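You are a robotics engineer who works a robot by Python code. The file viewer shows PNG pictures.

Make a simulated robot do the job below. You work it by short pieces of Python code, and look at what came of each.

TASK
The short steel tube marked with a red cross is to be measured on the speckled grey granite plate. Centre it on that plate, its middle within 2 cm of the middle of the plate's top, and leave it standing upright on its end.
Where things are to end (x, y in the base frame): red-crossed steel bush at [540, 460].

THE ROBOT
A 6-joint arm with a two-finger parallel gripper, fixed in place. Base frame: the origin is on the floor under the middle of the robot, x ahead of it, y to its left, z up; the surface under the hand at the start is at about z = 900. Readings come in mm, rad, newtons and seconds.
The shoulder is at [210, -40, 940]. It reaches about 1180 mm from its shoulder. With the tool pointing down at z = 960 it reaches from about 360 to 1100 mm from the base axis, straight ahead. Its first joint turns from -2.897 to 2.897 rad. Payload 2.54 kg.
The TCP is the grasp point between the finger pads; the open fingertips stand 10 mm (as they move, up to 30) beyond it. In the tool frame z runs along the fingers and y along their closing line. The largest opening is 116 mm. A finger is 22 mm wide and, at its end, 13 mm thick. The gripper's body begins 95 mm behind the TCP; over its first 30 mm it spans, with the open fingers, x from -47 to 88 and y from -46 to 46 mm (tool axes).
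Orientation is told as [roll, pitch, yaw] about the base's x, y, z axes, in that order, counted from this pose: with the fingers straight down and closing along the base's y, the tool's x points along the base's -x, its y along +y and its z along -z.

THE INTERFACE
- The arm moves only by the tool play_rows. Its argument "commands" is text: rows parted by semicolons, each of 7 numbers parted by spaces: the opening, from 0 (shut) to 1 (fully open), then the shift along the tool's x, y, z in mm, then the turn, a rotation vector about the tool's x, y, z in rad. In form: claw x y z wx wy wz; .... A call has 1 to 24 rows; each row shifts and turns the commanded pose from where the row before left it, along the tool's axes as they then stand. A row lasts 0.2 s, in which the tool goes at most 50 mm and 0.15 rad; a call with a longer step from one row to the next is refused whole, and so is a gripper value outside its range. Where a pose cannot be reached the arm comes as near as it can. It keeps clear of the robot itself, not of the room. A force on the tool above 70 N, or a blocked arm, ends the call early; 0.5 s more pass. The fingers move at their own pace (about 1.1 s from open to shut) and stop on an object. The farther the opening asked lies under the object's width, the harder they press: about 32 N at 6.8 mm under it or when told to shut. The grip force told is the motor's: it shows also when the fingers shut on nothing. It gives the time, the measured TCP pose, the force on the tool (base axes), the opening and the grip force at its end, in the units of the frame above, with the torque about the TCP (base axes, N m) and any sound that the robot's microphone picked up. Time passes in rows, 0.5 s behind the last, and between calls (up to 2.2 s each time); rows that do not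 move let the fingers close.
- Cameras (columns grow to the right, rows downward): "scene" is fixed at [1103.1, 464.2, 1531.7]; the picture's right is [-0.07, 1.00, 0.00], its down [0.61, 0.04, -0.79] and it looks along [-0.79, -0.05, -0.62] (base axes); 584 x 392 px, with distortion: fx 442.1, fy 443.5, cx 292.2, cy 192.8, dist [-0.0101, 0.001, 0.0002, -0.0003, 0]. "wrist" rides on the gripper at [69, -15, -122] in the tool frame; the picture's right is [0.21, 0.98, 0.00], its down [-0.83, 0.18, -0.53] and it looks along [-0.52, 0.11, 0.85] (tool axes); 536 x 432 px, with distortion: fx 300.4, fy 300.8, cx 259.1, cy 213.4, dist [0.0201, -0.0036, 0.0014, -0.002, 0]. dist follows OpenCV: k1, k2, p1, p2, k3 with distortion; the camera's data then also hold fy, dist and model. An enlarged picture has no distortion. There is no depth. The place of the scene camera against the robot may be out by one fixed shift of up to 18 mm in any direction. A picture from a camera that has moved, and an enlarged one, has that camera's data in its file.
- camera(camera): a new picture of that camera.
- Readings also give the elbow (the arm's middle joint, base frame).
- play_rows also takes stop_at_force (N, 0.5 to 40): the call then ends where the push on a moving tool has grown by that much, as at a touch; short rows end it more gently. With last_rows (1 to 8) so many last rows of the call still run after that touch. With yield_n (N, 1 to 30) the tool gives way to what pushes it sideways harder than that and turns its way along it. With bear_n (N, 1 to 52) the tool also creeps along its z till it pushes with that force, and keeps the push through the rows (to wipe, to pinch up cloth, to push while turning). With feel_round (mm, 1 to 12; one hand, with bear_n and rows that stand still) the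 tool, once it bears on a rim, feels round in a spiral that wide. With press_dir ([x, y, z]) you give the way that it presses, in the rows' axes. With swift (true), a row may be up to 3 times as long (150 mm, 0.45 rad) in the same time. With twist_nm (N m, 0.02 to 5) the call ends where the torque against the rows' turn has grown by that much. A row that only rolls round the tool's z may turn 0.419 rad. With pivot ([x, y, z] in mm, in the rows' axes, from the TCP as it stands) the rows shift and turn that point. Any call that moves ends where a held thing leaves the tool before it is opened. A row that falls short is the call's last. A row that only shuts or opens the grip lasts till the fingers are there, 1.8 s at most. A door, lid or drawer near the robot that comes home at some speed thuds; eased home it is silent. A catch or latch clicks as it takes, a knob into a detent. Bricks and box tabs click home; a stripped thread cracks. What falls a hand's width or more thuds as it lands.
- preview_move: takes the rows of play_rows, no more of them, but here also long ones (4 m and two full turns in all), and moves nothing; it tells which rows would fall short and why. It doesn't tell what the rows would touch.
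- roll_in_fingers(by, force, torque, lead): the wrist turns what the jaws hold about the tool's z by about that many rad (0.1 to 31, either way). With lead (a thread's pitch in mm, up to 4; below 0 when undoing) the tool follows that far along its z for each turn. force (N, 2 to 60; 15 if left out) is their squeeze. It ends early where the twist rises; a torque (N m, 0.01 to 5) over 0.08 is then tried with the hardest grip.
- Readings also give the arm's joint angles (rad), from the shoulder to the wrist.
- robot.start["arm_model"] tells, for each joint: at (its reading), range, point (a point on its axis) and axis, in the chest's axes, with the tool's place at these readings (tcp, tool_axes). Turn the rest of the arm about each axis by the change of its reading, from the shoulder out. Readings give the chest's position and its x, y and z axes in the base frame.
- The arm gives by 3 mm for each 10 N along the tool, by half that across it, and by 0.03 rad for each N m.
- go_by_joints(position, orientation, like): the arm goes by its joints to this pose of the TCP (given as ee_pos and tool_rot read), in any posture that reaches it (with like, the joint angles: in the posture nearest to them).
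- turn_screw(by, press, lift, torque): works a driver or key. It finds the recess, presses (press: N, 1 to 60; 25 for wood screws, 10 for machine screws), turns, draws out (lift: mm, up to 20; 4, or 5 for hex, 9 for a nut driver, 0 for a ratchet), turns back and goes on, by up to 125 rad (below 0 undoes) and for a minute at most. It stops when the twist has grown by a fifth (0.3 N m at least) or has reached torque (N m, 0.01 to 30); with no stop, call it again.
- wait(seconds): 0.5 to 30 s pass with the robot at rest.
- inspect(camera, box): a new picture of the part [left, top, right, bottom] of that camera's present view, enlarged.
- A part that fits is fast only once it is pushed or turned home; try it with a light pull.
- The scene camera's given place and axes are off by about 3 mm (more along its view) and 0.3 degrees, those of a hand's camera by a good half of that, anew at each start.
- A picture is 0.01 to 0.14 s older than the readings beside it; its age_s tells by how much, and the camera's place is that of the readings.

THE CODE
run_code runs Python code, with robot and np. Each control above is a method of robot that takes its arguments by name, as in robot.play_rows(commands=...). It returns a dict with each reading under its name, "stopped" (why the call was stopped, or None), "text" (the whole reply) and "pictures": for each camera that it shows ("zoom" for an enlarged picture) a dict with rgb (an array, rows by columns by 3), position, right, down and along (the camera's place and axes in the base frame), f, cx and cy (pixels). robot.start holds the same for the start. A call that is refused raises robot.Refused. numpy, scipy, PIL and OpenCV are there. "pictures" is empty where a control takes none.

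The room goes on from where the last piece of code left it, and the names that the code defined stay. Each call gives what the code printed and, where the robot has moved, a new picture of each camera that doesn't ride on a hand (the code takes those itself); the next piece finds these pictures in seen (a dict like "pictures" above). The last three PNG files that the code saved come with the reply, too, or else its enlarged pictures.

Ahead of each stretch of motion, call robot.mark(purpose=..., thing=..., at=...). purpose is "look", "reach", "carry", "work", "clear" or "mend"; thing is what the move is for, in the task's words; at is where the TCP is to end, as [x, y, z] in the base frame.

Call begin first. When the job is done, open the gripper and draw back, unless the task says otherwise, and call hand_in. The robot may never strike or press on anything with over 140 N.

Request:
begin()

```text
The code runs in /workdir/runs/start0.
time_s: 0.0
ee_pos: [57.4, 504.2, 1179.5]
tool_rot: [0.001, 0.0, 0.0]
force: [-0.1, -0.4, 0.2]
wrist_torque: [0.01, 0.01, 0.01]
grip_width: 116.0
grip_force: 0.1
joint angles: [-1.845, 0.162, 0.0, 1.454, 0.0, 1.571, 1.847]
elbow: [190.9, 28.1, 1381.2]
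chest position: [211.3, 0.7, 938.5]
chest axes: [[1.0, -0.0002, -0.0003], [0.0002, 1.0, -0.001], [0.0003, 0.001, 1.0]]
at 0 s; pictures: scene
```

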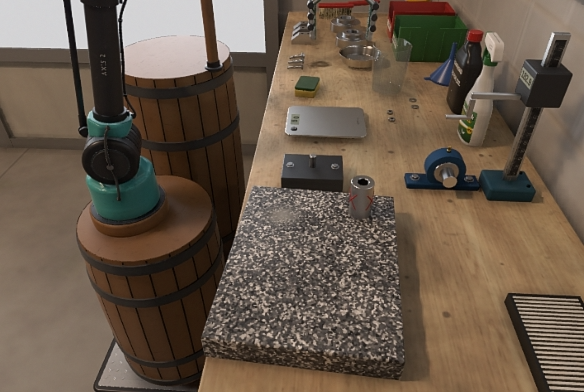

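```python
from PIL import Image
print(robot.start.keys())
print(robot.start['arm_model'])
for k,v in robot.start['pictures'].items():
    print(k,{a:b for a,b in v.items() if a!='rgb'})
w=robot.camera(camera='wrist')
print(w['text'])
Image.fromarray(w['pictures']['wrist']['rgb']).save('w0.png')
z=robot.inspect(camera='scene',box=[320,160,410,230])
print(z['text'])
Image.fromarray(z['pictures']['zoom']['rgb']).save('z0.png')
z1=robot.inspect(camera='scene',box=[170,140,450,392])
Image.fromarray(z1['pictures']['zoom']['rgb']).save('z1.png')
```

```text
dict_keys(['stopped', 'text', 'time_s', 'ee_pos', 'tool_rot', 'force', 'wrist_torque', 'grip_width', 'grip_force', 'joint angles', 'elbow', 'chest position', 'chest axes', 'pictures', 'arm_model'])
{'at': [-1.84551, 0.16266, 0.0, 1.45299, -0.00035, 1.5701, 1.84586], 'range': [[-2.86234, 2.86234], [-0.90757, 1.46608], [0.0, 0.0], [0.48869, 2.9147], [-2.86234, 2.86234], [-2.00713, 2.00713], [-3.00197, 3.00197]], 'point': [[-0.3, -40.8, -159.3], [-0.3, -41.0, 0.7], [-6.2, -20.3, 132.5], [-20.0, 28.0, 440.1], [-126.4, 405.3, 486.9], [-153.5, 501.5, 487.0], [-153.5, 501.6, 422.0]], 'axis': [[0.0003, 0.001, -1.0], [0.0, 0.0, 0.0], [0.0, 0.0, 0.0], [0.0, 0.0, 0.0], [-0.2713, 0.9625, 0.0009], [-0.9625, -0.2713, -0.001], [0.0005, 0.0018, -1.0]], 'slides': [False, False, False, False, False, False, False], 'tcp': [-153.4, 502.0, 242.0], 'tool_axes': [[-1.0, 0.0004, -0.0005], [0.0004, 1.0, 0.0018], [0.0005, 0.0018, -1.0]]}
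scene {'position': array([1103.1,  464.2, 1531.7]), 'right': array([-0.0666,  0.9978,  0.    ]), 'down': array([ 0.6146,  0.041 , -0.7877]), 'along': array([-0.786 , -0.0525, -0.616 ]), 'f': 442.1, 'cx': 292.2, 'cy': 192.8, 'fy': 443.5, 'dist': array([-0.0101,  0.001 ,  0.0002, -0.0003,  0.    ]), 'model': 'radial', 'age_s': 0.064}
wrist {'position': array([ -12.7,  489. , 1300.8]), 'right': array([-0.2137,  0.9769,  0.0012]), 'down': array([0.8262, 0.1801, 0.5338]), 'along': array([ 0.5213,  0.115 , -0.8456]), 'f': 300.4, 'cx': 259.1, 'cy': 213.4, 'fy': 300.8, 'dist': array([ 0.0201, -0.0036,  0.0014, -0.002 ,  0.    ]), 'model': 'radial', 'age_s': 0.039}
taken
5.61 times; it has an f, cx and cy of its own
at 0 s; pictures: w0.png, z0.png, z1.png
```

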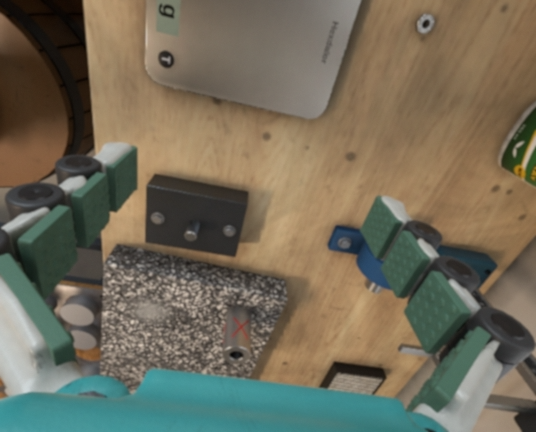

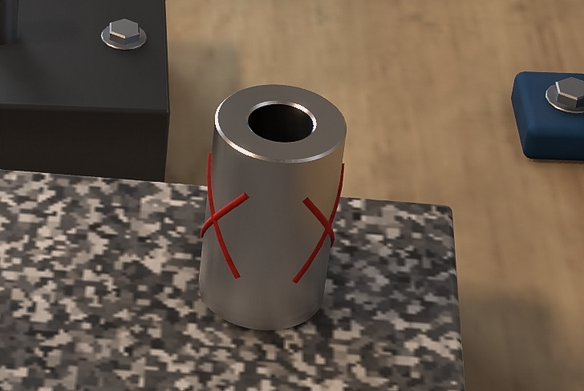

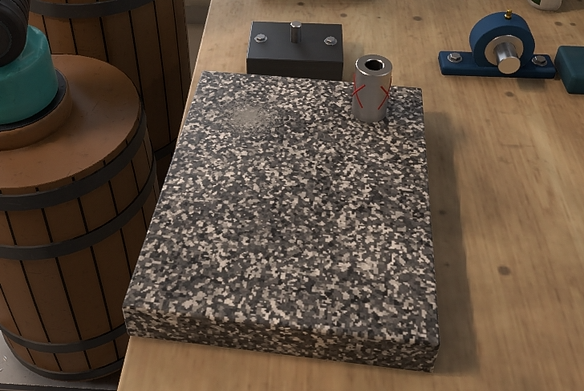

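```python
zs=z['pictures']['zoom']; zs1=z1['pictures']['zoom']
zw=robot.inspect(camera='wrist',box=[195,290,285,380])['pictures']['zoom']
Image.fromarray(zw['rgb']).save('a.png')
zw1=robot.inspect(camera='wrist',box=[90,220,310,400])['pictures']['zoom']
Image.fromarray(zw1['rgb']).save('b.png')
zs2=robot.inspect(camera='scene',box=[235,170,335,240])['pictures']['zoom']
Image.fromarray(zs2['rgb']).save('c.png')
for v in (zs,zs1,zw,zw1,zs2): print(v['rgb'].shape,{a:b for a,b in v.items() if a!='rgb'})
```

```text
(391, 584, 3) {'position': array([1103.1,  464.2, 1531.7]), 'right': array([-0.0666,  0.9978,  0.    ]), 'down': array([ 0.6146,  0.041 , -0.7877]), 'along': array([-0.786 , -0.0525, -0.616 ]), 'f': 2480.3, 'cx': -117.0, 'cy': 183.4, 'age_s': 0.064}
(391, 584, 3) {'position': array([1103.1,  464.2, 1531.7]), 'right': array([-0.0666,  0.9978,  0.    ]), 'down': array([ 0.6146,  0.041 , -0.7877]), 'along': array([-0.786 , -0.0525, -0.616 ]), 'f': 687.1, 'cx': 264.0, 'cy': 81.9, 'age_s': 0.064}
(434, 536, 3) {'position': array([ -12.7,  489. , 1300.8]), 'right': array([-0.2137,  0.9769,  0.0012]), 'down': array([0.8262, 0.1801, 0.5338]), 'along': array([ 0.5213,  0.115 , -0.8456]), 'f': 1465.1, 'cx': 360.2, 'cy': -371.4, 'age_s': 0.039}
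(434, 536, 3) {'position': array([ -12.7,  489. , 1300.8]), 'right': array([-0.2137,  0.9769,  0.0012]), 'down': array([0.8262, 0.1801, 0.5338]), 'along': array([ 0.5213,  0.115 , -0.8456]), 'f': 731.6, 'cx': 409.9, 'cy': -15.7, 'age_s': 0.039}
(391, 584, 3) {'position': array([1103.1,  464.2, 1531.7]), 'right': array([-0.0666,  0.9978,  0.    ]), 'down': array([ 0.6146,  0.041 , -0.7877]), 'along': array([-0.786 , -0.0525, -0.616 ]), 'f': 2477.3, 'cx': 332.3, 'cy': 127.5, 'age_s': 0.064}
at 0 s; pictures: a.png, b.png, c.png
```

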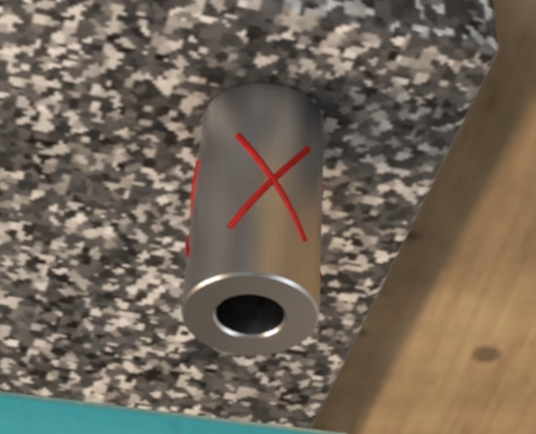

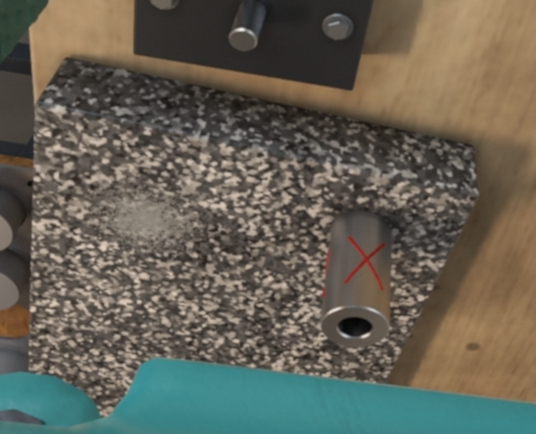

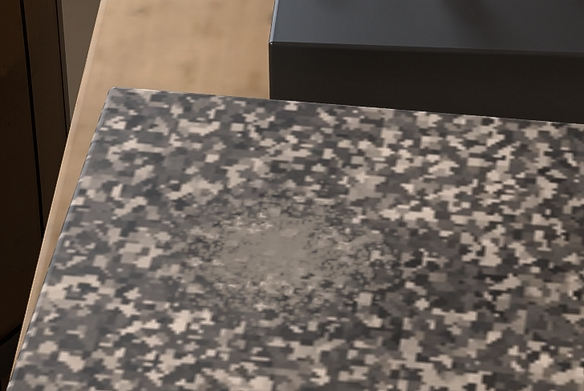

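```python
def ray(c,u,v):
    d=c['along']+c['right']*(u-c['cx'])/c['f']+c['down']*(v-c['cy'])/c.get('fy',c['f'])
    return np.array(c['position'],float),d/np.linalg.norm(d)
def tri(*rs):
    A=np.zeros((3,3));b=np.zeros(3)
    for p,d in rs:
        M=np.eye(3)-np.outer(d,d);A+=M;b+=M@p
    x=np.linalg.solve(A,b)
    return x,[np.round((np.eye(3)-np.outer(d,d))@(p-x),1) for p,d in rs]
def atz(c,u,v,z):
    p,d=ray(c,u,v);return p+d*(z-p[2])/d[2]
print('top',tri(ray(zs,281,121.5),ray(zw,250,314)))
print('corner far right',tri(ray(zs,452,207),ray(zw1,478,191)))
print('corner far left',tri(ray(zs2,110,88),ray(zw1,37,104)))
for zz in (940,950,960):
    cs=[atz(zs1,*p,zz) for p in [(202,71),(421,88),(439,346),(123,308)]]
    print(zz,np.round(cs),np.mean(cs,0))
print(atz(zs1,436,372,900),atz(zs1,128,335,900))
print(atz(zw1,472,147,900),atz(zw1,67,58,900))
a=robot.inspect(camera='scene',box=[190,320,270,380])['pictures']['zoom'];Image.fromarray(a['rgb']).save('a.png')
b=robot.inspect(camera='scene',box=[360,330,440,390])['pictures']['zoom'];Image.fromarray(b['rgb']).save('b.png')
```

```text
top (array([ 414.96815472,  550.87896279, 1025.60654244]), [array([-0. ,  3.7,  0.7]), array([ 0. , -3.7, -0.7])])
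corner far right (array([361.33072577, 624.44227909, 948.59081675]), [array([-0.2,  4.7,  1.5]), array([ 0.2, -4.7, -1.5])])
corner far left (array([341.18976096, 326.07778911, 949.79892467]), [array([ 0. ,  0.5, -0.2]), array([-0. , -0.5,  0.2])])
940 [[329. 324. 940.]
 [347. 631. 940.]
 [738. 604. 940.]
 [718. 299. 940.]] [532.97816675 464.65972899 940.        ]
950 [[342. 326. 950.]
 [360. 628. 950.]
 [744. 602. 950.]
 [724. 302. 950.]] [542.61348588 464.65195936 950.        ]
960 [[355. 329. 960.]
 [373. 626. 960.]
 [750. 599. 960.]
 [731. 305. 960.]] [552.24880502 464.64418973 960.        ]
[741.36969086 607.1037439  900.        ] [722.17719263 300.44994298 900.        ]
[366.10297199 620.23515288 900.        ] [343.74140952 324.74806948 900.        ]
at 0 s; pictures: a.png, b.png
```

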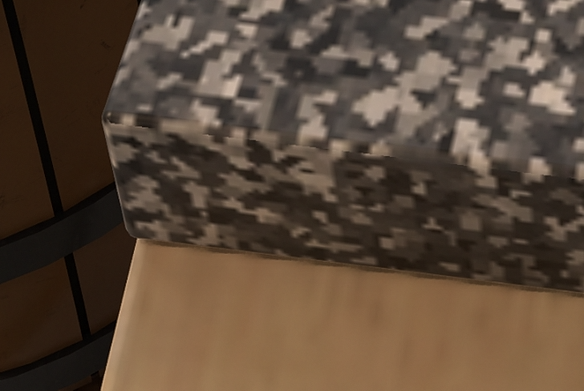

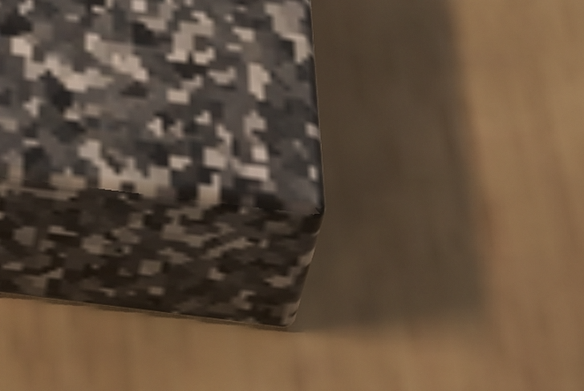

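```python
from scipy.spatial.transform import Rotation as Rot
R0=np.diag([-1.,1,-1])
def Rof(r): return Rot.from_euler('xyz',r['tool_rot']).as_matrix()@R0
def rows_path(pts,claws,R):
    out=[]
    for i in range(1,len(pts)):
        d=R.T@(np.array(pts[i])-np.array(pts[i-1]))
        out.append(f"{claws[i]:.4f} {d[0]:.3f} {d[1]:.3f} {d[2]:.3f} 0 0 0")
    return '; '.join(out)
def ease(n):
    t=np.linspace(0,1,n+1);return (1-np.cos(np.pi*t))/2
def bez(P,s):
    from math import comb
    P=np.array(P,float);n=len(P)-1
    t=np.linspace(0,1,400)
    C=sum(comb(n,k)*np.outer((1-t)**(n-k)*t**k,P[k]) for k in range(n+1))
    L=np.r_[0,np.cumsum(np.linalg.norm(np.diff(C,axis=0),axis=1))];L/=L[-1]
    return np.stack([np.interp(s,L,C[:,i]) for i in range(3)],1)
p0=np.array(robot.start['ee_pos'])
goal=[414,548,1075]
s=ease(14)
pts=bez([p0,[380,544,1160],goal],s)
cmd=rows_path(pts,1-0.3*s,Rof(robot.start))
print(robot.preview_move(commands=cmd)['text'])
robot.mark(purpose='reach',thing='red-crossed steel bush',at=[414,548,1000])
r=robot.play_rows(commands=cmd)
print(r['text'])
w=robot.camera(camera='wrist')['pictures']['wrist']
Image.fromarray(w['rgb']).save('w1.png')
def proj(c,P):
    d=np.array(P,float)-c['position'];zz=d@c['along']
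    return np.array([c['cx']+c['f']*(d@c['right'])/zz,c['cy']+c.get('fy',c['f'])*(d@c['down'])/zz])
u,v=proj(w,[415,548,995])
zw2=robot.inspect(camera='wrist',box=[int(u-90),int(v-80),int(u+90),int(v+80)])['pictures']['zoom']
Image.fromarray(zw2['rgb']).save('a.png')
print({a:b for a,b in zw2.items() if a!='rgb'})
```

```text
every row is in reach
time_s: 3.3
ee_pos: [415.5, 546.9, 1074.8]
tool_rot: [-0.002, 0.0, 0.004]
force: [-0.4, -0.1, 0.8]
wrist_torque: [0.02, -0.01, -0.02]
grip_width: 83.3
grip_force: 0.1
joint angles: [-1.236, 0.295, 0.0, 1.684, 0.0, 1.573, 1.232]
elbow: [252.6, 81.3, 1365.1]
joints allow a turn about the tool's z of: [1.745, -4.189]
chest position: [211.6, 1.0, 938.5]
chest axes: [[1.0, 0.0, -0.0006], [0.0, 1.0, -0.0013], [0.0006, 0.0013, 1.0]]
{'position': array([ 345.3,  534.1, 1196.2]), 'right': array([-0.2189,  0.9757, -0.0042]), 'down': array([0.8248, 0.1874, 0.5335]), 'along': array([ 0.5214,  0.1133, -0.8458]), 'f': 817.6, 'cx': 273.2, 'cy': 402.2, 'age_s': 0.049}
at 3 s; pictures: scene, w1.png, a.png
```

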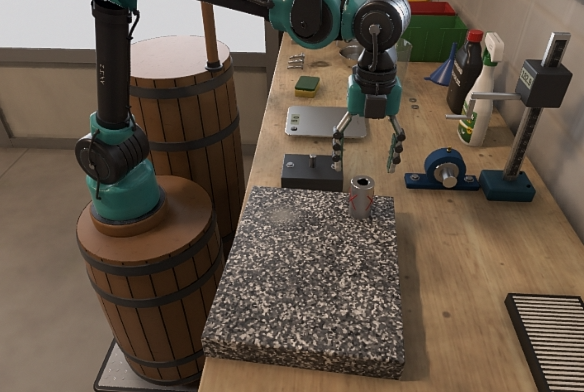

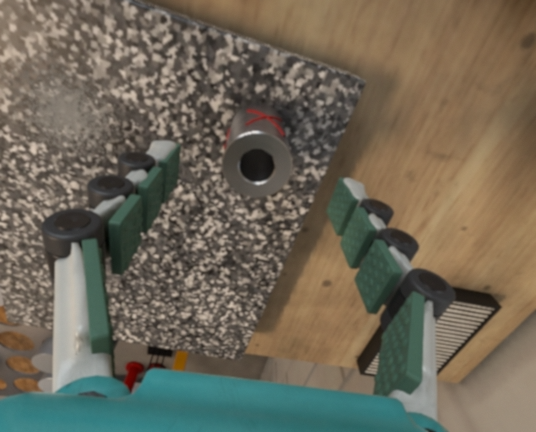

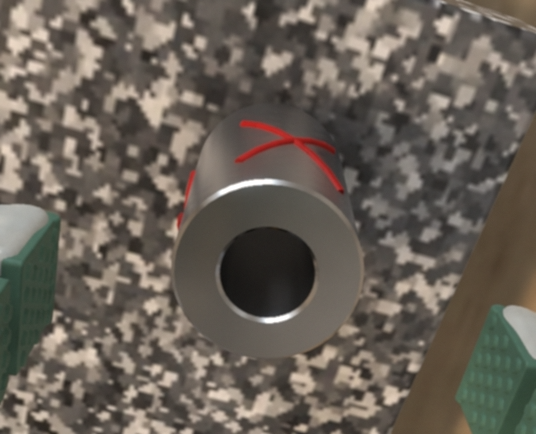

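```python
print(tri(ray(zw,250,314),ray(zw2,267.5,274)))
print(tri(ray(zs,281,121.5),ray(zw2,267.5,274)))
for zz in (1022,1025,1028):
    P=np.array([atz(zw2,*p,zz) for p in [(173,268),(364,268),(268,179),(268,359)]])
    print(zz,atz(zw2,267.5,274,zz),atz(zw,250,314,zz),np.round(P,1))
print(atz(w,365,80,950),atz(zw1,478,191,950),atz(w,238,358,950))
zs3=robot.inspect(camera='scene',box=[310,100,430,230])['pictures']['zoom']
Image.fromarray(zs3['rgb']).save('a.png')
print(proj(zs3,r['ee_pos']))
```

```text
(array([ 418.96876985,  548.14831524, 1022.32959158]), [array([ 0. , -0.4, -0. ]), array([-0. ,  0.4,  0. ])])
(array([ 416.989969  ,  551.17600756, 1027.62599141]), [array([0.2, 3.1, 0.3]), array([-0.2, -3.1, -0.3])])
1022 [ 419.07110917  548.55320647 1022.        ] [ 419.50217323  547.83864832 1022.        ] [[ 422.4  527.2 1022. ]
 [ 412.8  569.7 1022. ]
 [ 397.6  543.9 1022. ]
 [ 440.8  553.5 1022. ]]
1025 [ 417.80065379  548.30429935 1025.        ] [ 414.85150422  547.20552083 1025.        ] [[ 421.1  527.3 1025. ]
 [ 411.6  569.1 1025. ]
 [ 396.7  543.8 1025. ]
 [ 439.2  553.1 1025. ]]
1028 [ 416.53019841  548.05539224 1028.        ] [ 410.20083521  546.57239333 1028.        ] [[ 419.7  527.4 1028. ]
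 [ 410.4  568.5 1028. ]
 [ 395.8  543.6 1028. ]
 [ 437.5  552.8 1028. ]]
[363.11867607 619.08810746 950.        ] [358.38148127 618.68910218 950.        ] [735.37667368 590.46438497 950.        ]
[266.18601506 182.76437974]
at 3 s; pictures: a.png
```

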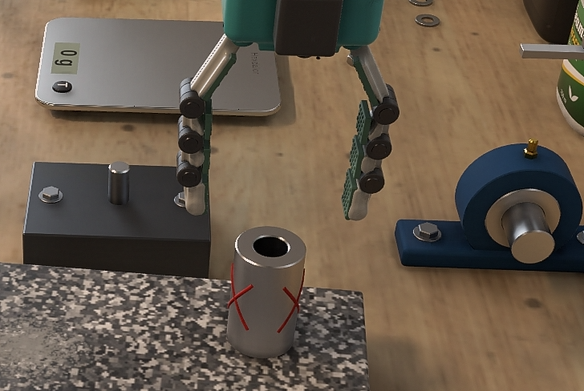

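```python
robot.mark(purpose='reach',thing='red-crossed steel bush',at=[418,548,998])
p=np.array(r['ee_pos']);g=np.array([417.7,548.2,998])
s=ease(6)
pts=bez([p,[g[0],g[1],1045],g],s)
cmd=rows_path(pts,np.full(7,0.7),Rof(r))+'; 0.7 0 0 0 0 0 0; 0 0 0 0 0 0 0'
r=robot.play_rows(commands=cmd)
print(r['text'])
w=robot.camera(camera='wrist')['pictures']['wrist']
Image.fromarray(w['rgb']).save('w1.png')
zs3=robot.inspect(camera='scene',box=[310,130,420,240])['pictures']['zoom']
Image.fromarray(zs3['rgb']).save('a.png')
```

```text
time_s: 6.3
ee_pos: [416.4, 550.9, 998.1]
tool_rot: [0.002, 0.002, 0.002]
force: [1.6, 0.2, 0.8]
mean force: [0.27, 0.21, 0.5]
wrist_torque: [-0.13, -0.02, 0.01]
grip_width: 43.6
grip_force: 31.6
joint angles: [-1.232, 0.332, 0.0, 1.869, 0.002, 1.566, 1.23]
elbow: [261.4, 95.0, 1358.3]
joints allow a turn about the tool's z of: [1.745, -4.189]
chest position: [211.6, 1.0, 938.5]
chest axes: [[1.0, 0.0, -0.0006], [0.0, 1.0, -0.0012], [0.0006, 0.0012, 1.0]]
at 6 s; pictures: scene, w1.png, a.png
```

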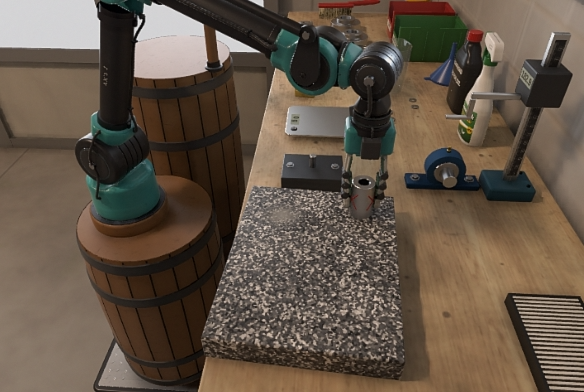

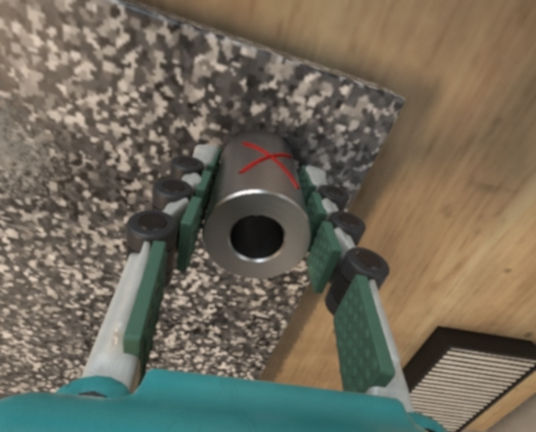

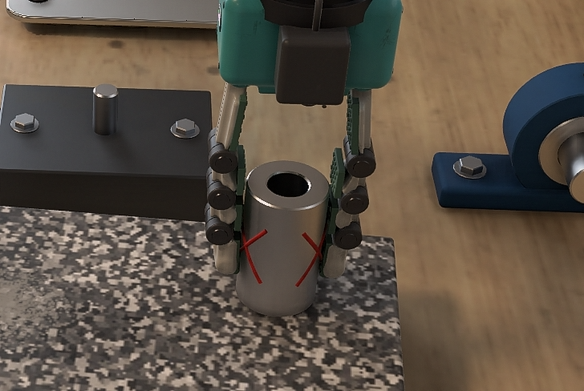

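```python
print('bush',atz(w,257,236,1024))
wg=w; rg=r
robot.mark(purpose='carry',thing='red-crossed steel bush',at=[540,460,998])
p=np.array(r['ee_pos']);g=np.array([539,461,1010])
s=ease(14)
pts=bez([p,p+[0,0,62],g+[0,0,48],g],s)
cmd=rows_path(pts,np.zeros(15),Rof(r))+'; 0 0 0 0 0 0 0; 0 0 0 0 0 0 0'
r=robot.play_rows(commands=cmd)
print(r['text'])
w=robot.camera(camera='wrist')['pictures']['wrist']
Image.fromarray(w['rgb']).save('w1.png')
zs3=robot.inspect(camera='scene',box=[255,170,375,290])['pictures']['zoom']
Image.fromarray(zs3['rgb']).save('a.png')
```

```text
bush [ 417.40438669  548.73074198 1024.        ]
time_s: 8.9
ee_pos: [532.7, 463.0, 1026.4]
tool_rot: [0.008, 0.008, 0.001]
force: [0.3, -1.3, 0.0]
wrist_torque: [-0.01, 0.04, 0.03]
grip_width: 33.3
grip_force: 0.1
joint angles: [-0.997, 0.258, 0.0, 1.82, 0.007, 1.569, 0.995]
elbow: [275.8, 53.8, 1371.5]
joints allow a turn about the tool's z of: [1.92, -4.014]
chest position: [211.7, 0.8, 938.4]
chest axes: [[1.0, 0.0001, -0.0007], [-0.0001, 1.0, -0.001], [0.0007, 0.001, 1.0]]
stopped in row 12: the held thing left the tool; the commanded pose is now the measured one
at 9 s; pictures: scene, w1.png, a.png
```

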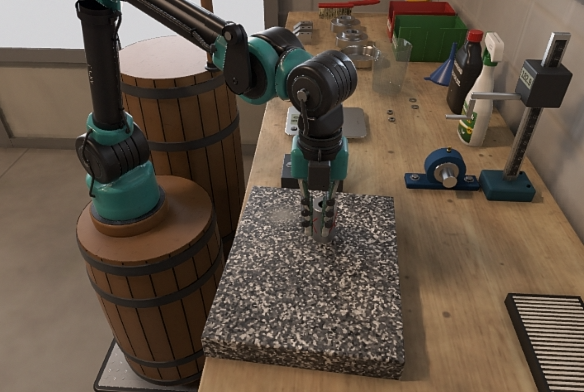

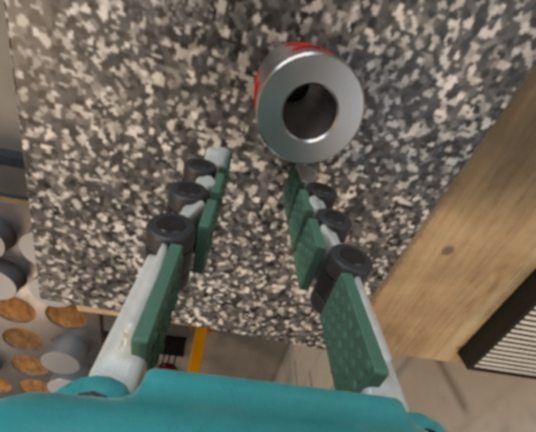

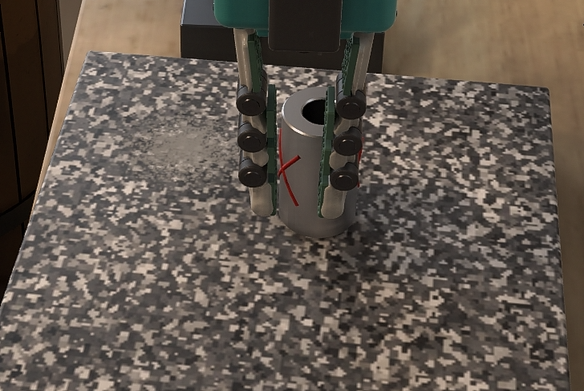

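```python
w_drop=w; r_drop=r
c=robot.camera(camera='wrist');w=c['pictures']['wrist']
print(c['text'])
Image.fromarray(w['rgb']).save('w1.png')
zw3=robot.inspect(camera='wrist',box=[220,25,400,185])['pictures']['zoom']
Image.fromarray(zw3['rgb']).save('b.png')
zs3=robot.inspect(camera='scene',box=[280,185,365,255])['pictures']['zoom']
Image.fromarray(zs3['rgb']).save('a.png')
for v in (zs3,zw3): print(v['rgb'].shape,{a:b for a,b in v.items() if a!='rgb'})
```

```text
taken
(391, 584, 3) {'position': array([1103.1,  464.2, 1531.7]), 'right': array([-0.0666,  0.9978,  0.    ]), 'down': array([ 0.6146,  0.041 , -0.7877]), 'along': array([-0.786 , -0.0525, -0.616 ]), 'f': 2480.3, 'cx': 121.7, 'cy': 43.5, 'age_s': 0.094}
(434, 536, 3) {'position': array([ 463.8,  448.3, 1146.4]), 'right': array([-0.2168,  0.9762,  0.0048]), 'down': array([0.8279, 0.1812, 0.5309]), 'along': array([ 0.5173,  0.119 , -0.8475]), 'f': 819.8, 'cx': 129.2, 'cy': 511.1, 'age_s': 0.036}
at 9 s; pictures: w1.png, b.png, a.png
```

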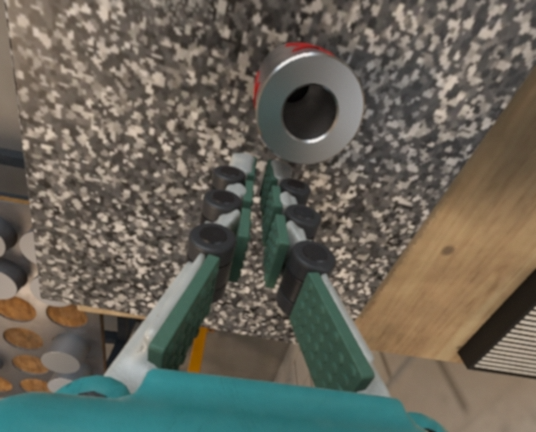

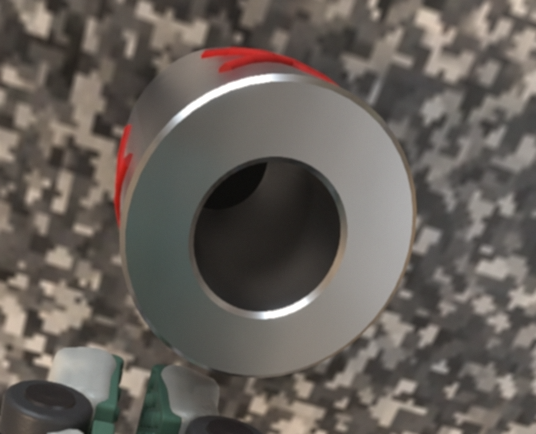

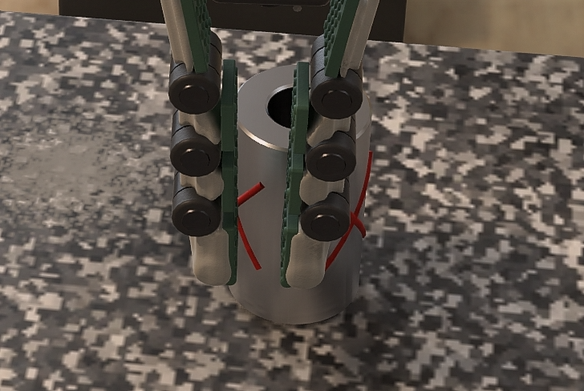

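```python
import cv2
for zz in (1022,1024,1026):
    P=np.array([atz(zw3,*p,zz) for p in [(120,238),(416,213),(270,74),(262,377)]])
    print(zz,atz(zw3,268,238,zz),np.round(P,1),np.linalg.norm(P[0]-P[1]),np.linalg.norm(P[2]-P[3]))
print(atz(zs3,304,107,1024))
print({k:v for k,v in r_drop.items() if k not in('pictures','text')})
print({k:v for k,v in c.items() if k not in('pictures',)})
```

```text
1022 [ 488.6904667   475.51446404 1022.        ] [[ 493.4  454.1 1022. ]
 [ 480.6  495.6 1022. ]
 [ 468.1  469.2 1022. ]
 [ 510.   481.3 1022. ]] 43.39785906125969 43.647584499730165
1024 [ 488.29029843  475.07693246 1024.        ] [[ 492.9  454.  1024. ]
 [ 480.3  494.8 1024. ]
 [ 468.   468.9 1024. ]
 [ 509.3  480.7 1024. ]] 42.700144285355236 42.945854845393704
1026 [ 487.89013015  474.63940088 1026.        ] [[ 492.5  453.9 1026. ]
 [ 480.1  494.  1026. ]
 [ 467.9  468.6 1026. ]
 [ 508.5  480.2 1026. ]] 42.00242950945073 42.24412519105721
[ 484.47445799  481.66728966 1024.        ]
{'stopped': 'stopped in row 12: the held thing left the tool; the commanded pose is now the measured one', 'time_s': 8.9, 'ee_pos': [532.7, 463.0, 1026.4], 'tool_rot': [0.008, 0.008, 0.001], 'force': [0.3, -1.3, 0.0], 'wrist_torque': [-0.01, 0.04, 0.03], 'grip_width': 33.3, 'grip_force': 0.1, 'joint angles': [-0.997, 0.258, 0.0, 1.82, 0.007, 1.569, 0.995], 'elbow': [275.8, 53.8, 1371.5], "joints allow a turn about the tool's z of": [1.92, -4.014], 'chest position': [211.7, 0.8, 938.4], 'chest axes': [[1.0, 0.0001, -0.0007], [-0.0001, 1.0, -0.001], [0.0007, 0.001, 1.0]], 'stopped in row 12': 'the held thing left the tool; the commanded pose is now the measured one'}
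{'stopped': None, 'text': 'taken', 'taken': ''}
at 9 s; pictures: none, as the robot has not moved
```

```python
def rows_pose(pts,claws,Ra,Rb,s):
    rv=Rot.from_matrix(Ra.T@Rb).as_rotvec();out=[]
    for i in range(1,len(pts)):
        R=Ra@Rot.from_rotvec(rv*s[i-1]).as_matrix()
        d=R.T@(np.array(pts[i])-np.array(pts[i-1]));q=rv*(s[i]-s[i-1])
        out.append(f"{claws[i]:.4f} {d[0]:.3f} {d[1]:.3f} {d[2]:.3f} {q[0]:.5f} {q[1]:.5f} {q[2]:.5f}")
    return '; '.join(out)
p=np.array(r['ee_pos']);g=np.array([487.7,475.6,991])
robot.mark(purpose='mend',thing='red-crossed steel bush',at=list(map(float,g)))
s=ease(9)
pts=bez([p,[p[0],g[1],1015],[515,g[1],995],g],s)
cmd='0.7 0 0 0 0 0 0; '+rows_pose(pts,np.full(10,0.7),Rof(r),R0,s)
r=robot.play_rows(commands=cmd)
print(r['text'])
w=robot.camera(camera='wrist')['pictures']['wrist']
Image.fromarray(w['rgb']).save('w1.png')
zw4=robot.inspect(camera='wrist',box=[150,130,370,310])['pictures']['zoom']
Image.fromarray(zw4['rgb']).save('b.png')
zs3=robot.inspect(camera='scene',box=[275,180,370,260])['pictures']['zoom']
Image.fromarray(zs3['rgb']).save('a.png')
print(proj(zw4,[r['ee_pos'][0],r['ee_pos'][1],1023.5]))
```

```text
time_s: 13.1
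ee_pos: [486.8, 475.5, 991.8]
tool_rot: [-0.001, -0.001, 0.004]
force: [0.2, -0.4, 0.1]
wrist_torque: [-0.01, 0.03, -0.04]
grip_width: 81.9
grip_force: 0.0
joint angles: [-1.079, 0.253, 0.0, 1.913, -0.002, 1.571, 1.077]
elbow: [261.5, 56.5, 1371.0]
joints allow a turn about the tool's z of: [1.92, -4.014]
chest position: [211.6, 0.7, 938.5]
chest axes: [[1.0, 0.0, -0.0006], [0.0, 1.0, -0.001], [0.0006, 0.001, 1.0]]
[263.56459792 270.90389833]
at 13 s; pictures: scene, w1.png, b.png, a.png
```

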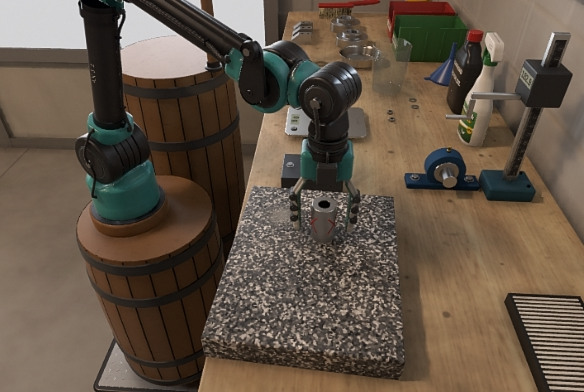

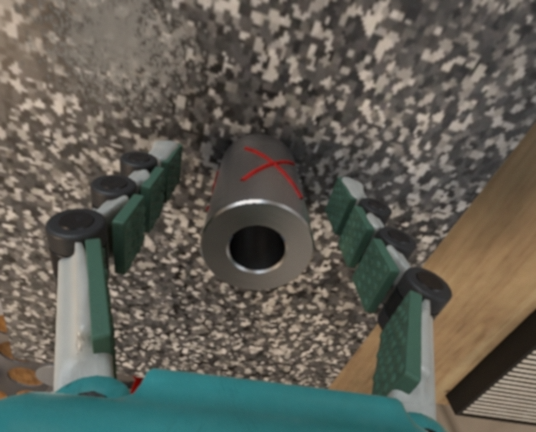

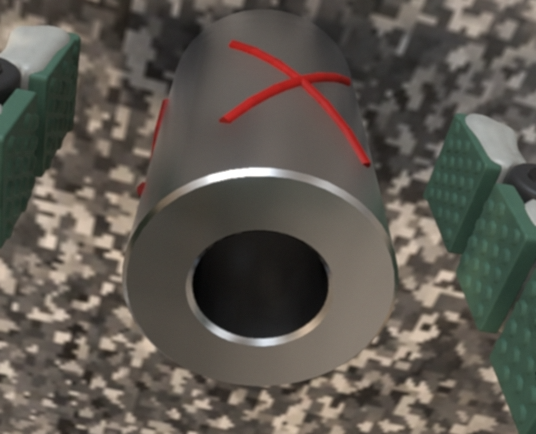

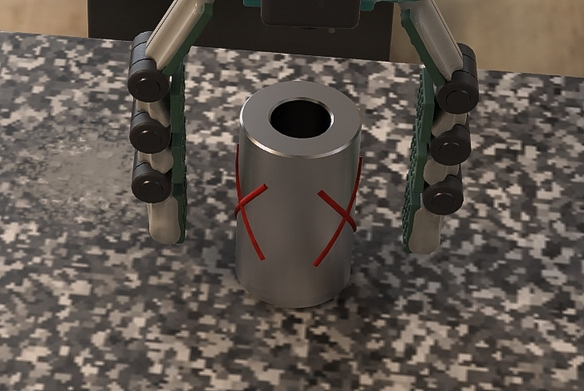

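```python
def circ(c,px,z):
    P=np.array([atz(c,*p,z)[:2] for p in px])
    A=np.c_[2*P,np.ones(len(P))];x=np.linalg.lstsq(A,(P**2).sum(1),rcond=None)[0]
    return np.round(x[:2],2),round(2*np.sqrt(x[2]+x[0]**2+x[1]**2),2)
for zz in (1021,1023,1025):
    print(zz,circ(zw4,[(123,275),(398,275),(260,168),(260,387)],zz),circ(zw3,[(120,238),(416,213),(270,74),(262,377)],zz),circ(zw2,[(173,268),(364,268),(268,179),(268,359)],zz))
def aty(c,u,v,y):
    p,d=ray(c,u,v);return p+d*(y-p[1])/d[1]
T=np.array(r['ee_pos'])
for px in [(458,115),(427,195),(498,168),(459,253)]:
    print('R',np.round(aty(zw4,*px,T[1]+41)-T,1))
for px in [(80,37),(74,135)]:
    print('L',np.round(aty(zw4,*px,T[1]-41)-T,1))
```

```text
1021 (array([492.41, 476.23]), np.float64(45.29)) (array([489.18, 475.65]), np.float64(43.97)) (array([419.62, 548.89]), np.float64(44.25))
1023 (array([490.81, 475.89]), np.float64(44.32)) (array([488.78, 475.21]), np.float64(43.27)) (array([418.77, 548.73]), np.float64(43.74))
1025 (array([489.22, 475.56]), np.float64(43.35)) (array([488.37, 474.77]), np.float64(42.57)) (array([417.92, 548.56]), np.float64(43.24))
R [-10.6  41.  -21.9]
R [ 10.1  41.  -21.3]
R [-13.5  41.    6.4]
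R [ 6.5 41.   6.2]
L [-10.7 -41.  -21.1]
L [ 14.1 -41.  -24.5]
at 13 s; pictures: none, as the robot has not moved
```

```python
robot.mark(purpose='mend',thing='red-crossed steel bush',at=[489,475.5,991])
r=robot.play_rows(commands='0.55 -2.2 0 0.5 0 0 0; 0 0 0 0 0 0 0; 0 0 0 0 0 0 0; 0 0 0 0 0 0 0')
print(r['text']); rg2=r
zwA=robot.inspect(camera='wrist',box=[150,130,370,310])['pictures']['zoom']
Image.fromarray(zwA['rgb']).save('b.png')
robot.mark(purpose='carry',thing='red-crossed steel bush',at=[540,460,991])
r=robot.play_rows(commands='; '.join(f'0 0 0 {-d:.2f} 0 0 0' for d in np.diff(ease(5))*12)+'; 0 0 0 0 0 0 0; 0 0 0 0 0 0 0')
print(r['text'])
zwB=robot.inspect(camera='wrist',box=[150,130,370,310])['pictures']['zoom']
Image.fromarray(zwB['rgb']).save('c.png')
zs3=robot.inspect(camera='scene',box=[275,180,370,260])['pictures']['zoom']
Image.fromarray(zs3['rgb']).save('a.png')
```

```text
time_s: 14.8
ee_pos: [489.7, 474.3, 992.1]
tool_rot: [-0.003, 0.001, 0.004]
force: [1.4, -0.1, 1.7]
mean force: [1.36, 0.65, 1.57]
wrist_torque: [0.12, -0.01, -0.04]
grip_width: 43.7
grip_force: 31.8
joint angles: [-1.075, 0.258, 0.0, 1.913, -0.002, 1.573, 1.073]
elbow: [263.6, 61.4, 1371.5]
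joints allow a turn about the tool's z of: [1.92, -4.014]
chest position: [211.6, 0.8, 938.5]
chest axes: [[1.0, 0.0, -0.0007], [0.0, 1.0, -0.001], [0.0007, 0.001, 1.0]]
time_s: 16.3
ee_pos: [489.8, 473.5, 1002.7]
tool_rot: [-0.004, 0.001, 0.0]
force: [0.5, -0.3, -5.9]
mean force: [0.08, 0.42, -6.35]
wrist_torque: [-0.01, -0.02, 0.01]
grip_width: 43.7
grip_force: 31.7
joint angles: [-1.073, 0.248, 0.0, 1.883, -0.002, 1.574, 1.072]
elbow: [261.4, 54.0, 1371.5]
joints allow a turn about the tool's z of: [1.92, -4.014]
chest position: [211.7, 1.0, 938.4]
chest axes: [[1.0, 0.0, -0.0008], [0.0, 1.0, -0.0013], [0.0008, 0.0013, 1.0]]
at 16 s; pictures: scene, b.png, c.png, a.png
```

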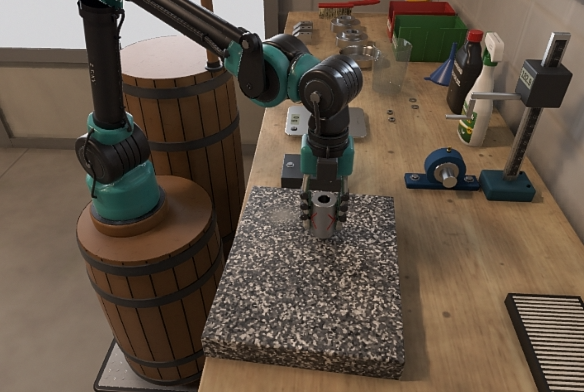

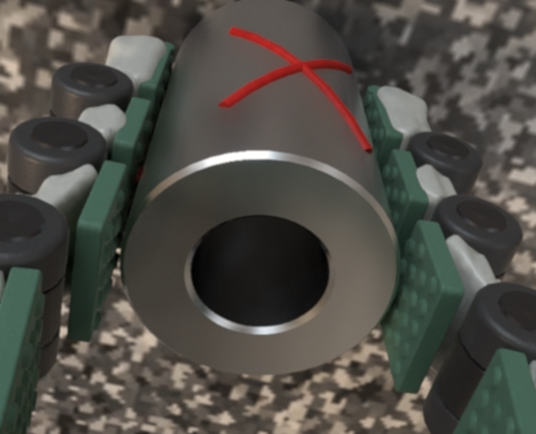

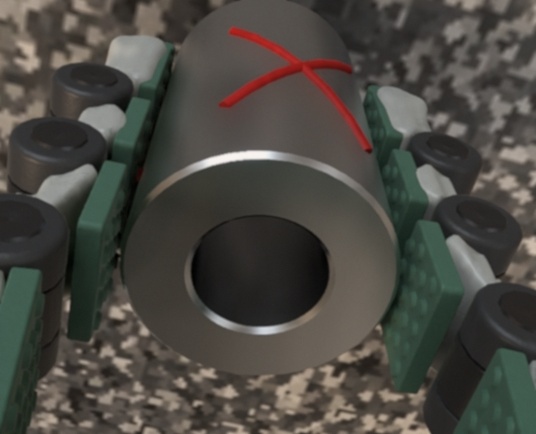

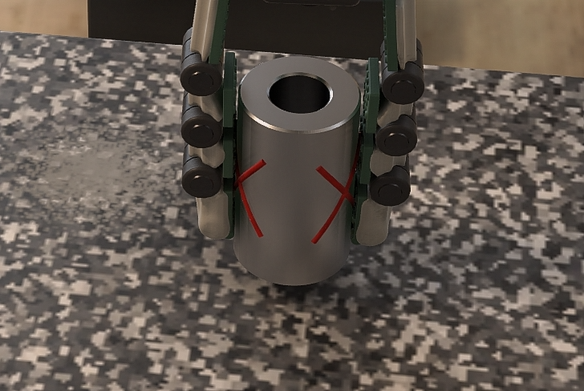

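```python
robot.mark(purpose='carry',thing='red-crossed steel bush',at=[540,460,992])
p=np.array(r['ee_pos']);g=np.array([540,459.5,998.5])
s=ease(9)
pts=bez([p,g+[0,0,7],g],s)
r=robot.play_rows(commands=rows_path(pts,np.zeros(10),Rof(r)))
print(r['text'])
if r['stopped'] is None and r['grip_width']>42:
    r=robot.play_rows(commands='; '.join(['0 0 0 1.3 0 0 0']*8),stop_at_force=6)
    print(r['text'])
zwC=robot.inspect(camera='wrist',box=[150,130,370,310])['pictures']['zoom']
Image.fromarray(zwC['rgb']).save('c.png')
zs3=robot.inspect(camera='scene',box=[270,195,365,280])['pictures']['zoom']
Image.fromarray(zs3['rgb']).save('a.png')
```

```text
time_s: 18.6
ee_pos: [539.0, 461.4, 998.7]
tool_rot: [-0.004, -0.006, 0.0]
force: [0.6, -0.2, -6.5]
wrist_torque: [0.0, -0.02, 0.01]
grip_width: 43.7
grip_force: 32.1
joint angles: [-0.991, 0.279, 0.0, 1.887, -0.007, 1.571, 0.99]
elbow: [274.8, 62.5, 1367.2]
joints allow a turn about the tool's z of: [1.92, -3.84]
chest position: [211.7, 1.0, 938.4]
chest axes: [[1.0, 0.0, -0.0008], [0.0, 1.0, -0.0012], [0.0008, 0.0012, 1.0]]
time_s: 20.8
ee_pos: [539.5, 461.6, 992.0]
tool_rot: [-0.004, -0.006, 0.0]
force: [0.2, -0.1, -7.0]
wrist_torque: [-0.02, 0.02, 0.01]
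grip_width: 43.4
grip_force: 31.7
joint angles: [-0.991, 0.284, 0.0, 1.902, -0.007, 1.571, 0.99]
elbow: [280.3, 63.9, 1366.0]
joints allow a turn about the tool's z of: [1.92, -3.84]
chest position: [211.8, 1.0, 938.4]
chest axes: [[1.0, 0.0, -0.0008], [0.0, 1.0, -0.0013], [0.0008, 0.0013, 1.0]]
stopped in row 8: the force on the tool changed by as much as was asked; the commanded pose now lies on the row's line, as far along as the tool got
at 21 s; pictures: scene, c.png, a.png
```

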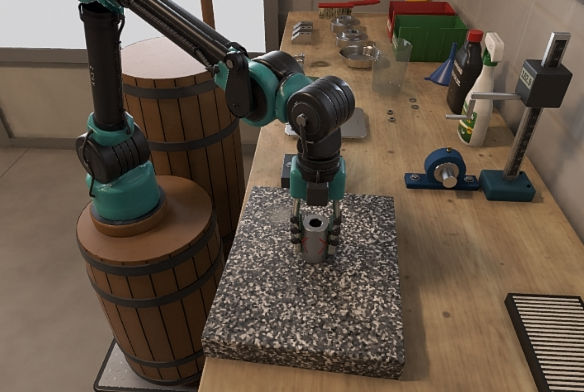

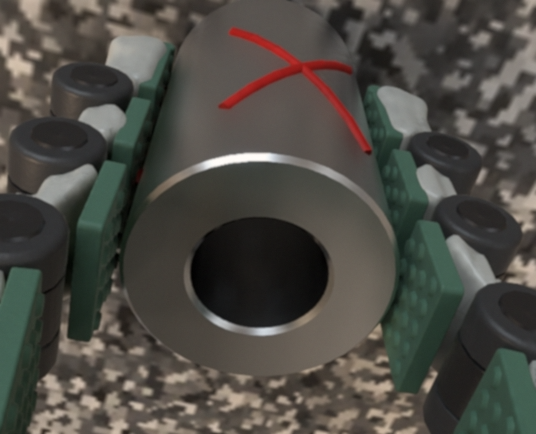

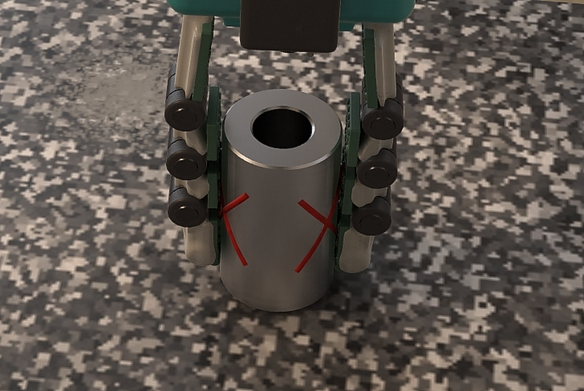

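```python
r=robot.play_rows(commands='0 0 0 1.0 0 0 0; 0 0 0 0.8 0 0 0')
print(r['ee_pos'],r['force'])
robot.mark(purpose='clear',thing='red-crossed steel bush',at=[539.5,461.5,1130])
cmd='0.75 0 0 0 0 0 0; '+'; '.join(f'{c:.3f} 0 0 {-d:.2f} 0 0 0' for c,d in zip(np.linspace(0.78,1,8),np.diff(ease(8))*140))
r=robot.play_rows(commands=cmd)
print(r['text'])
w=robot.camera(camera='wrist')['pictures']['wrist']
Image.fromarray(w['rgb']).save('w1.png')
u,v=proj(w,[540,461,1005])
zw5=robot.inspect(camera='wrist',box=[int(u-60),int(v-55),int(u+60),int(v+55)])['pictures']['zoom']
Image.fromarray(zw5['rgb']).save('b.png')
zs5=robot.inspect(camera='scene',box=[170,140,450,392])['pictures']['zoom']
Image.fromarray(zs5['rgb']).save('a.png')
print(proj(zw5,[540,460,1024]),proj(zs5,[542.6,464.7,1024]))
```

```text
[540.9, 460.8, 992.4] [1.6, 0.7, 0.3]
time_s: 24.5
ee_pos: [539.6, 462.0, 1132.2]
tool_rot: [-0.004, -0.001, 0.002]
force: [-0.5, 0.4, 0.0]
wrist_torque: [0.03, -0.02, -0.01]
grip_width: 116.0
grip_force: 0.1
joint angles: [-0.991, 0.236, 0.0, 1.559, -0.003, 1.571, 0.988]
elbow: [264.9, 45.0, 1372.6]
joints allow a turn about the tool's z of: [1.92, -3.84]
chest position: [211.6, 0.7, 938.5]
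chest axes: [[1.0, 0.0, -0.0007], [0.0, 1.0, -0.001], [0.0007, 0.001, 1.0]]
[264.42531779 244.32138661] [298.50523444 132.48134322]
at 25 s; pictures: scene, w1.png, b.png, a.png
```

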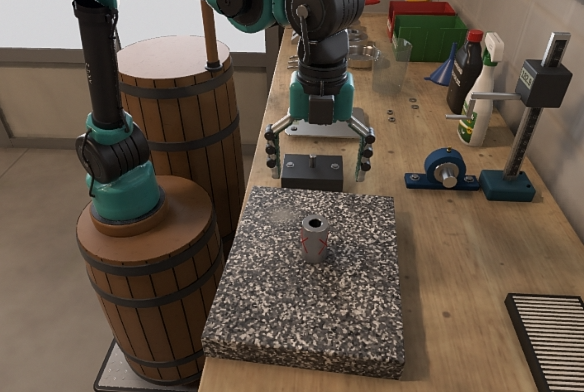

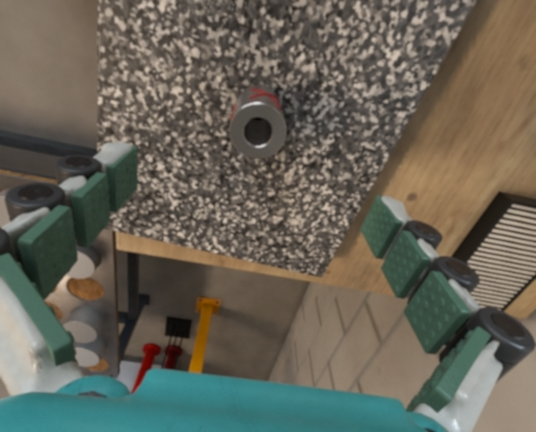

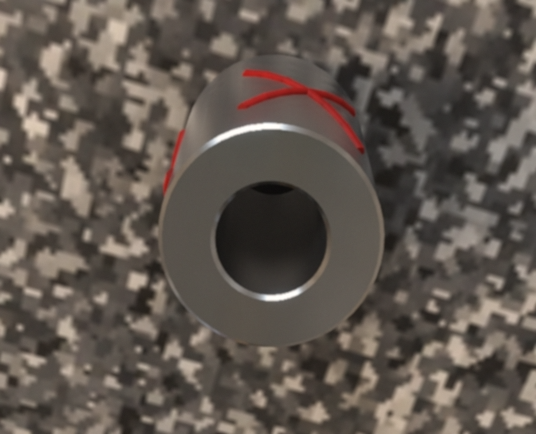

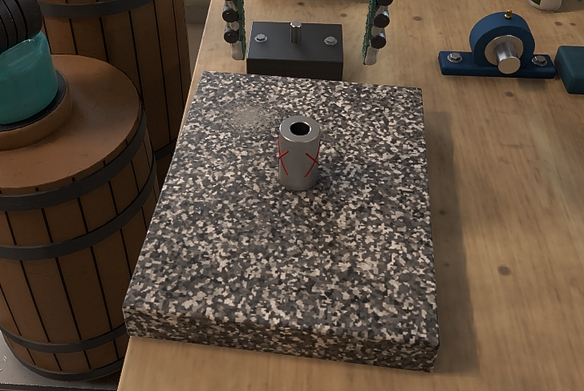

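```python
b1=atz(zw5,272,239,1024);b2=atz(zs5,300,127.5,1024)
mid=np.mean([atz(zs5,*p,950) for p in [(202,71),(421,88),(439,346),(123,308)]],0)
print(b1,np.linalg.norm(b1[:2]-[540,460]));print(b2,mid,np.linalg.norm((b2-mid)[:2]))
```

```text
[ 538.66981975  461.21024779 1024.        ] 1.798354585538262
[ 534.3002033   466.09917839 1024.        ] [542.61348588 464.65195936 950.        ] 8.438312051286085
at 25 s; pictures: none, as the robot has not moved
```

Request:
hand_in()

```text
Handed in.
```

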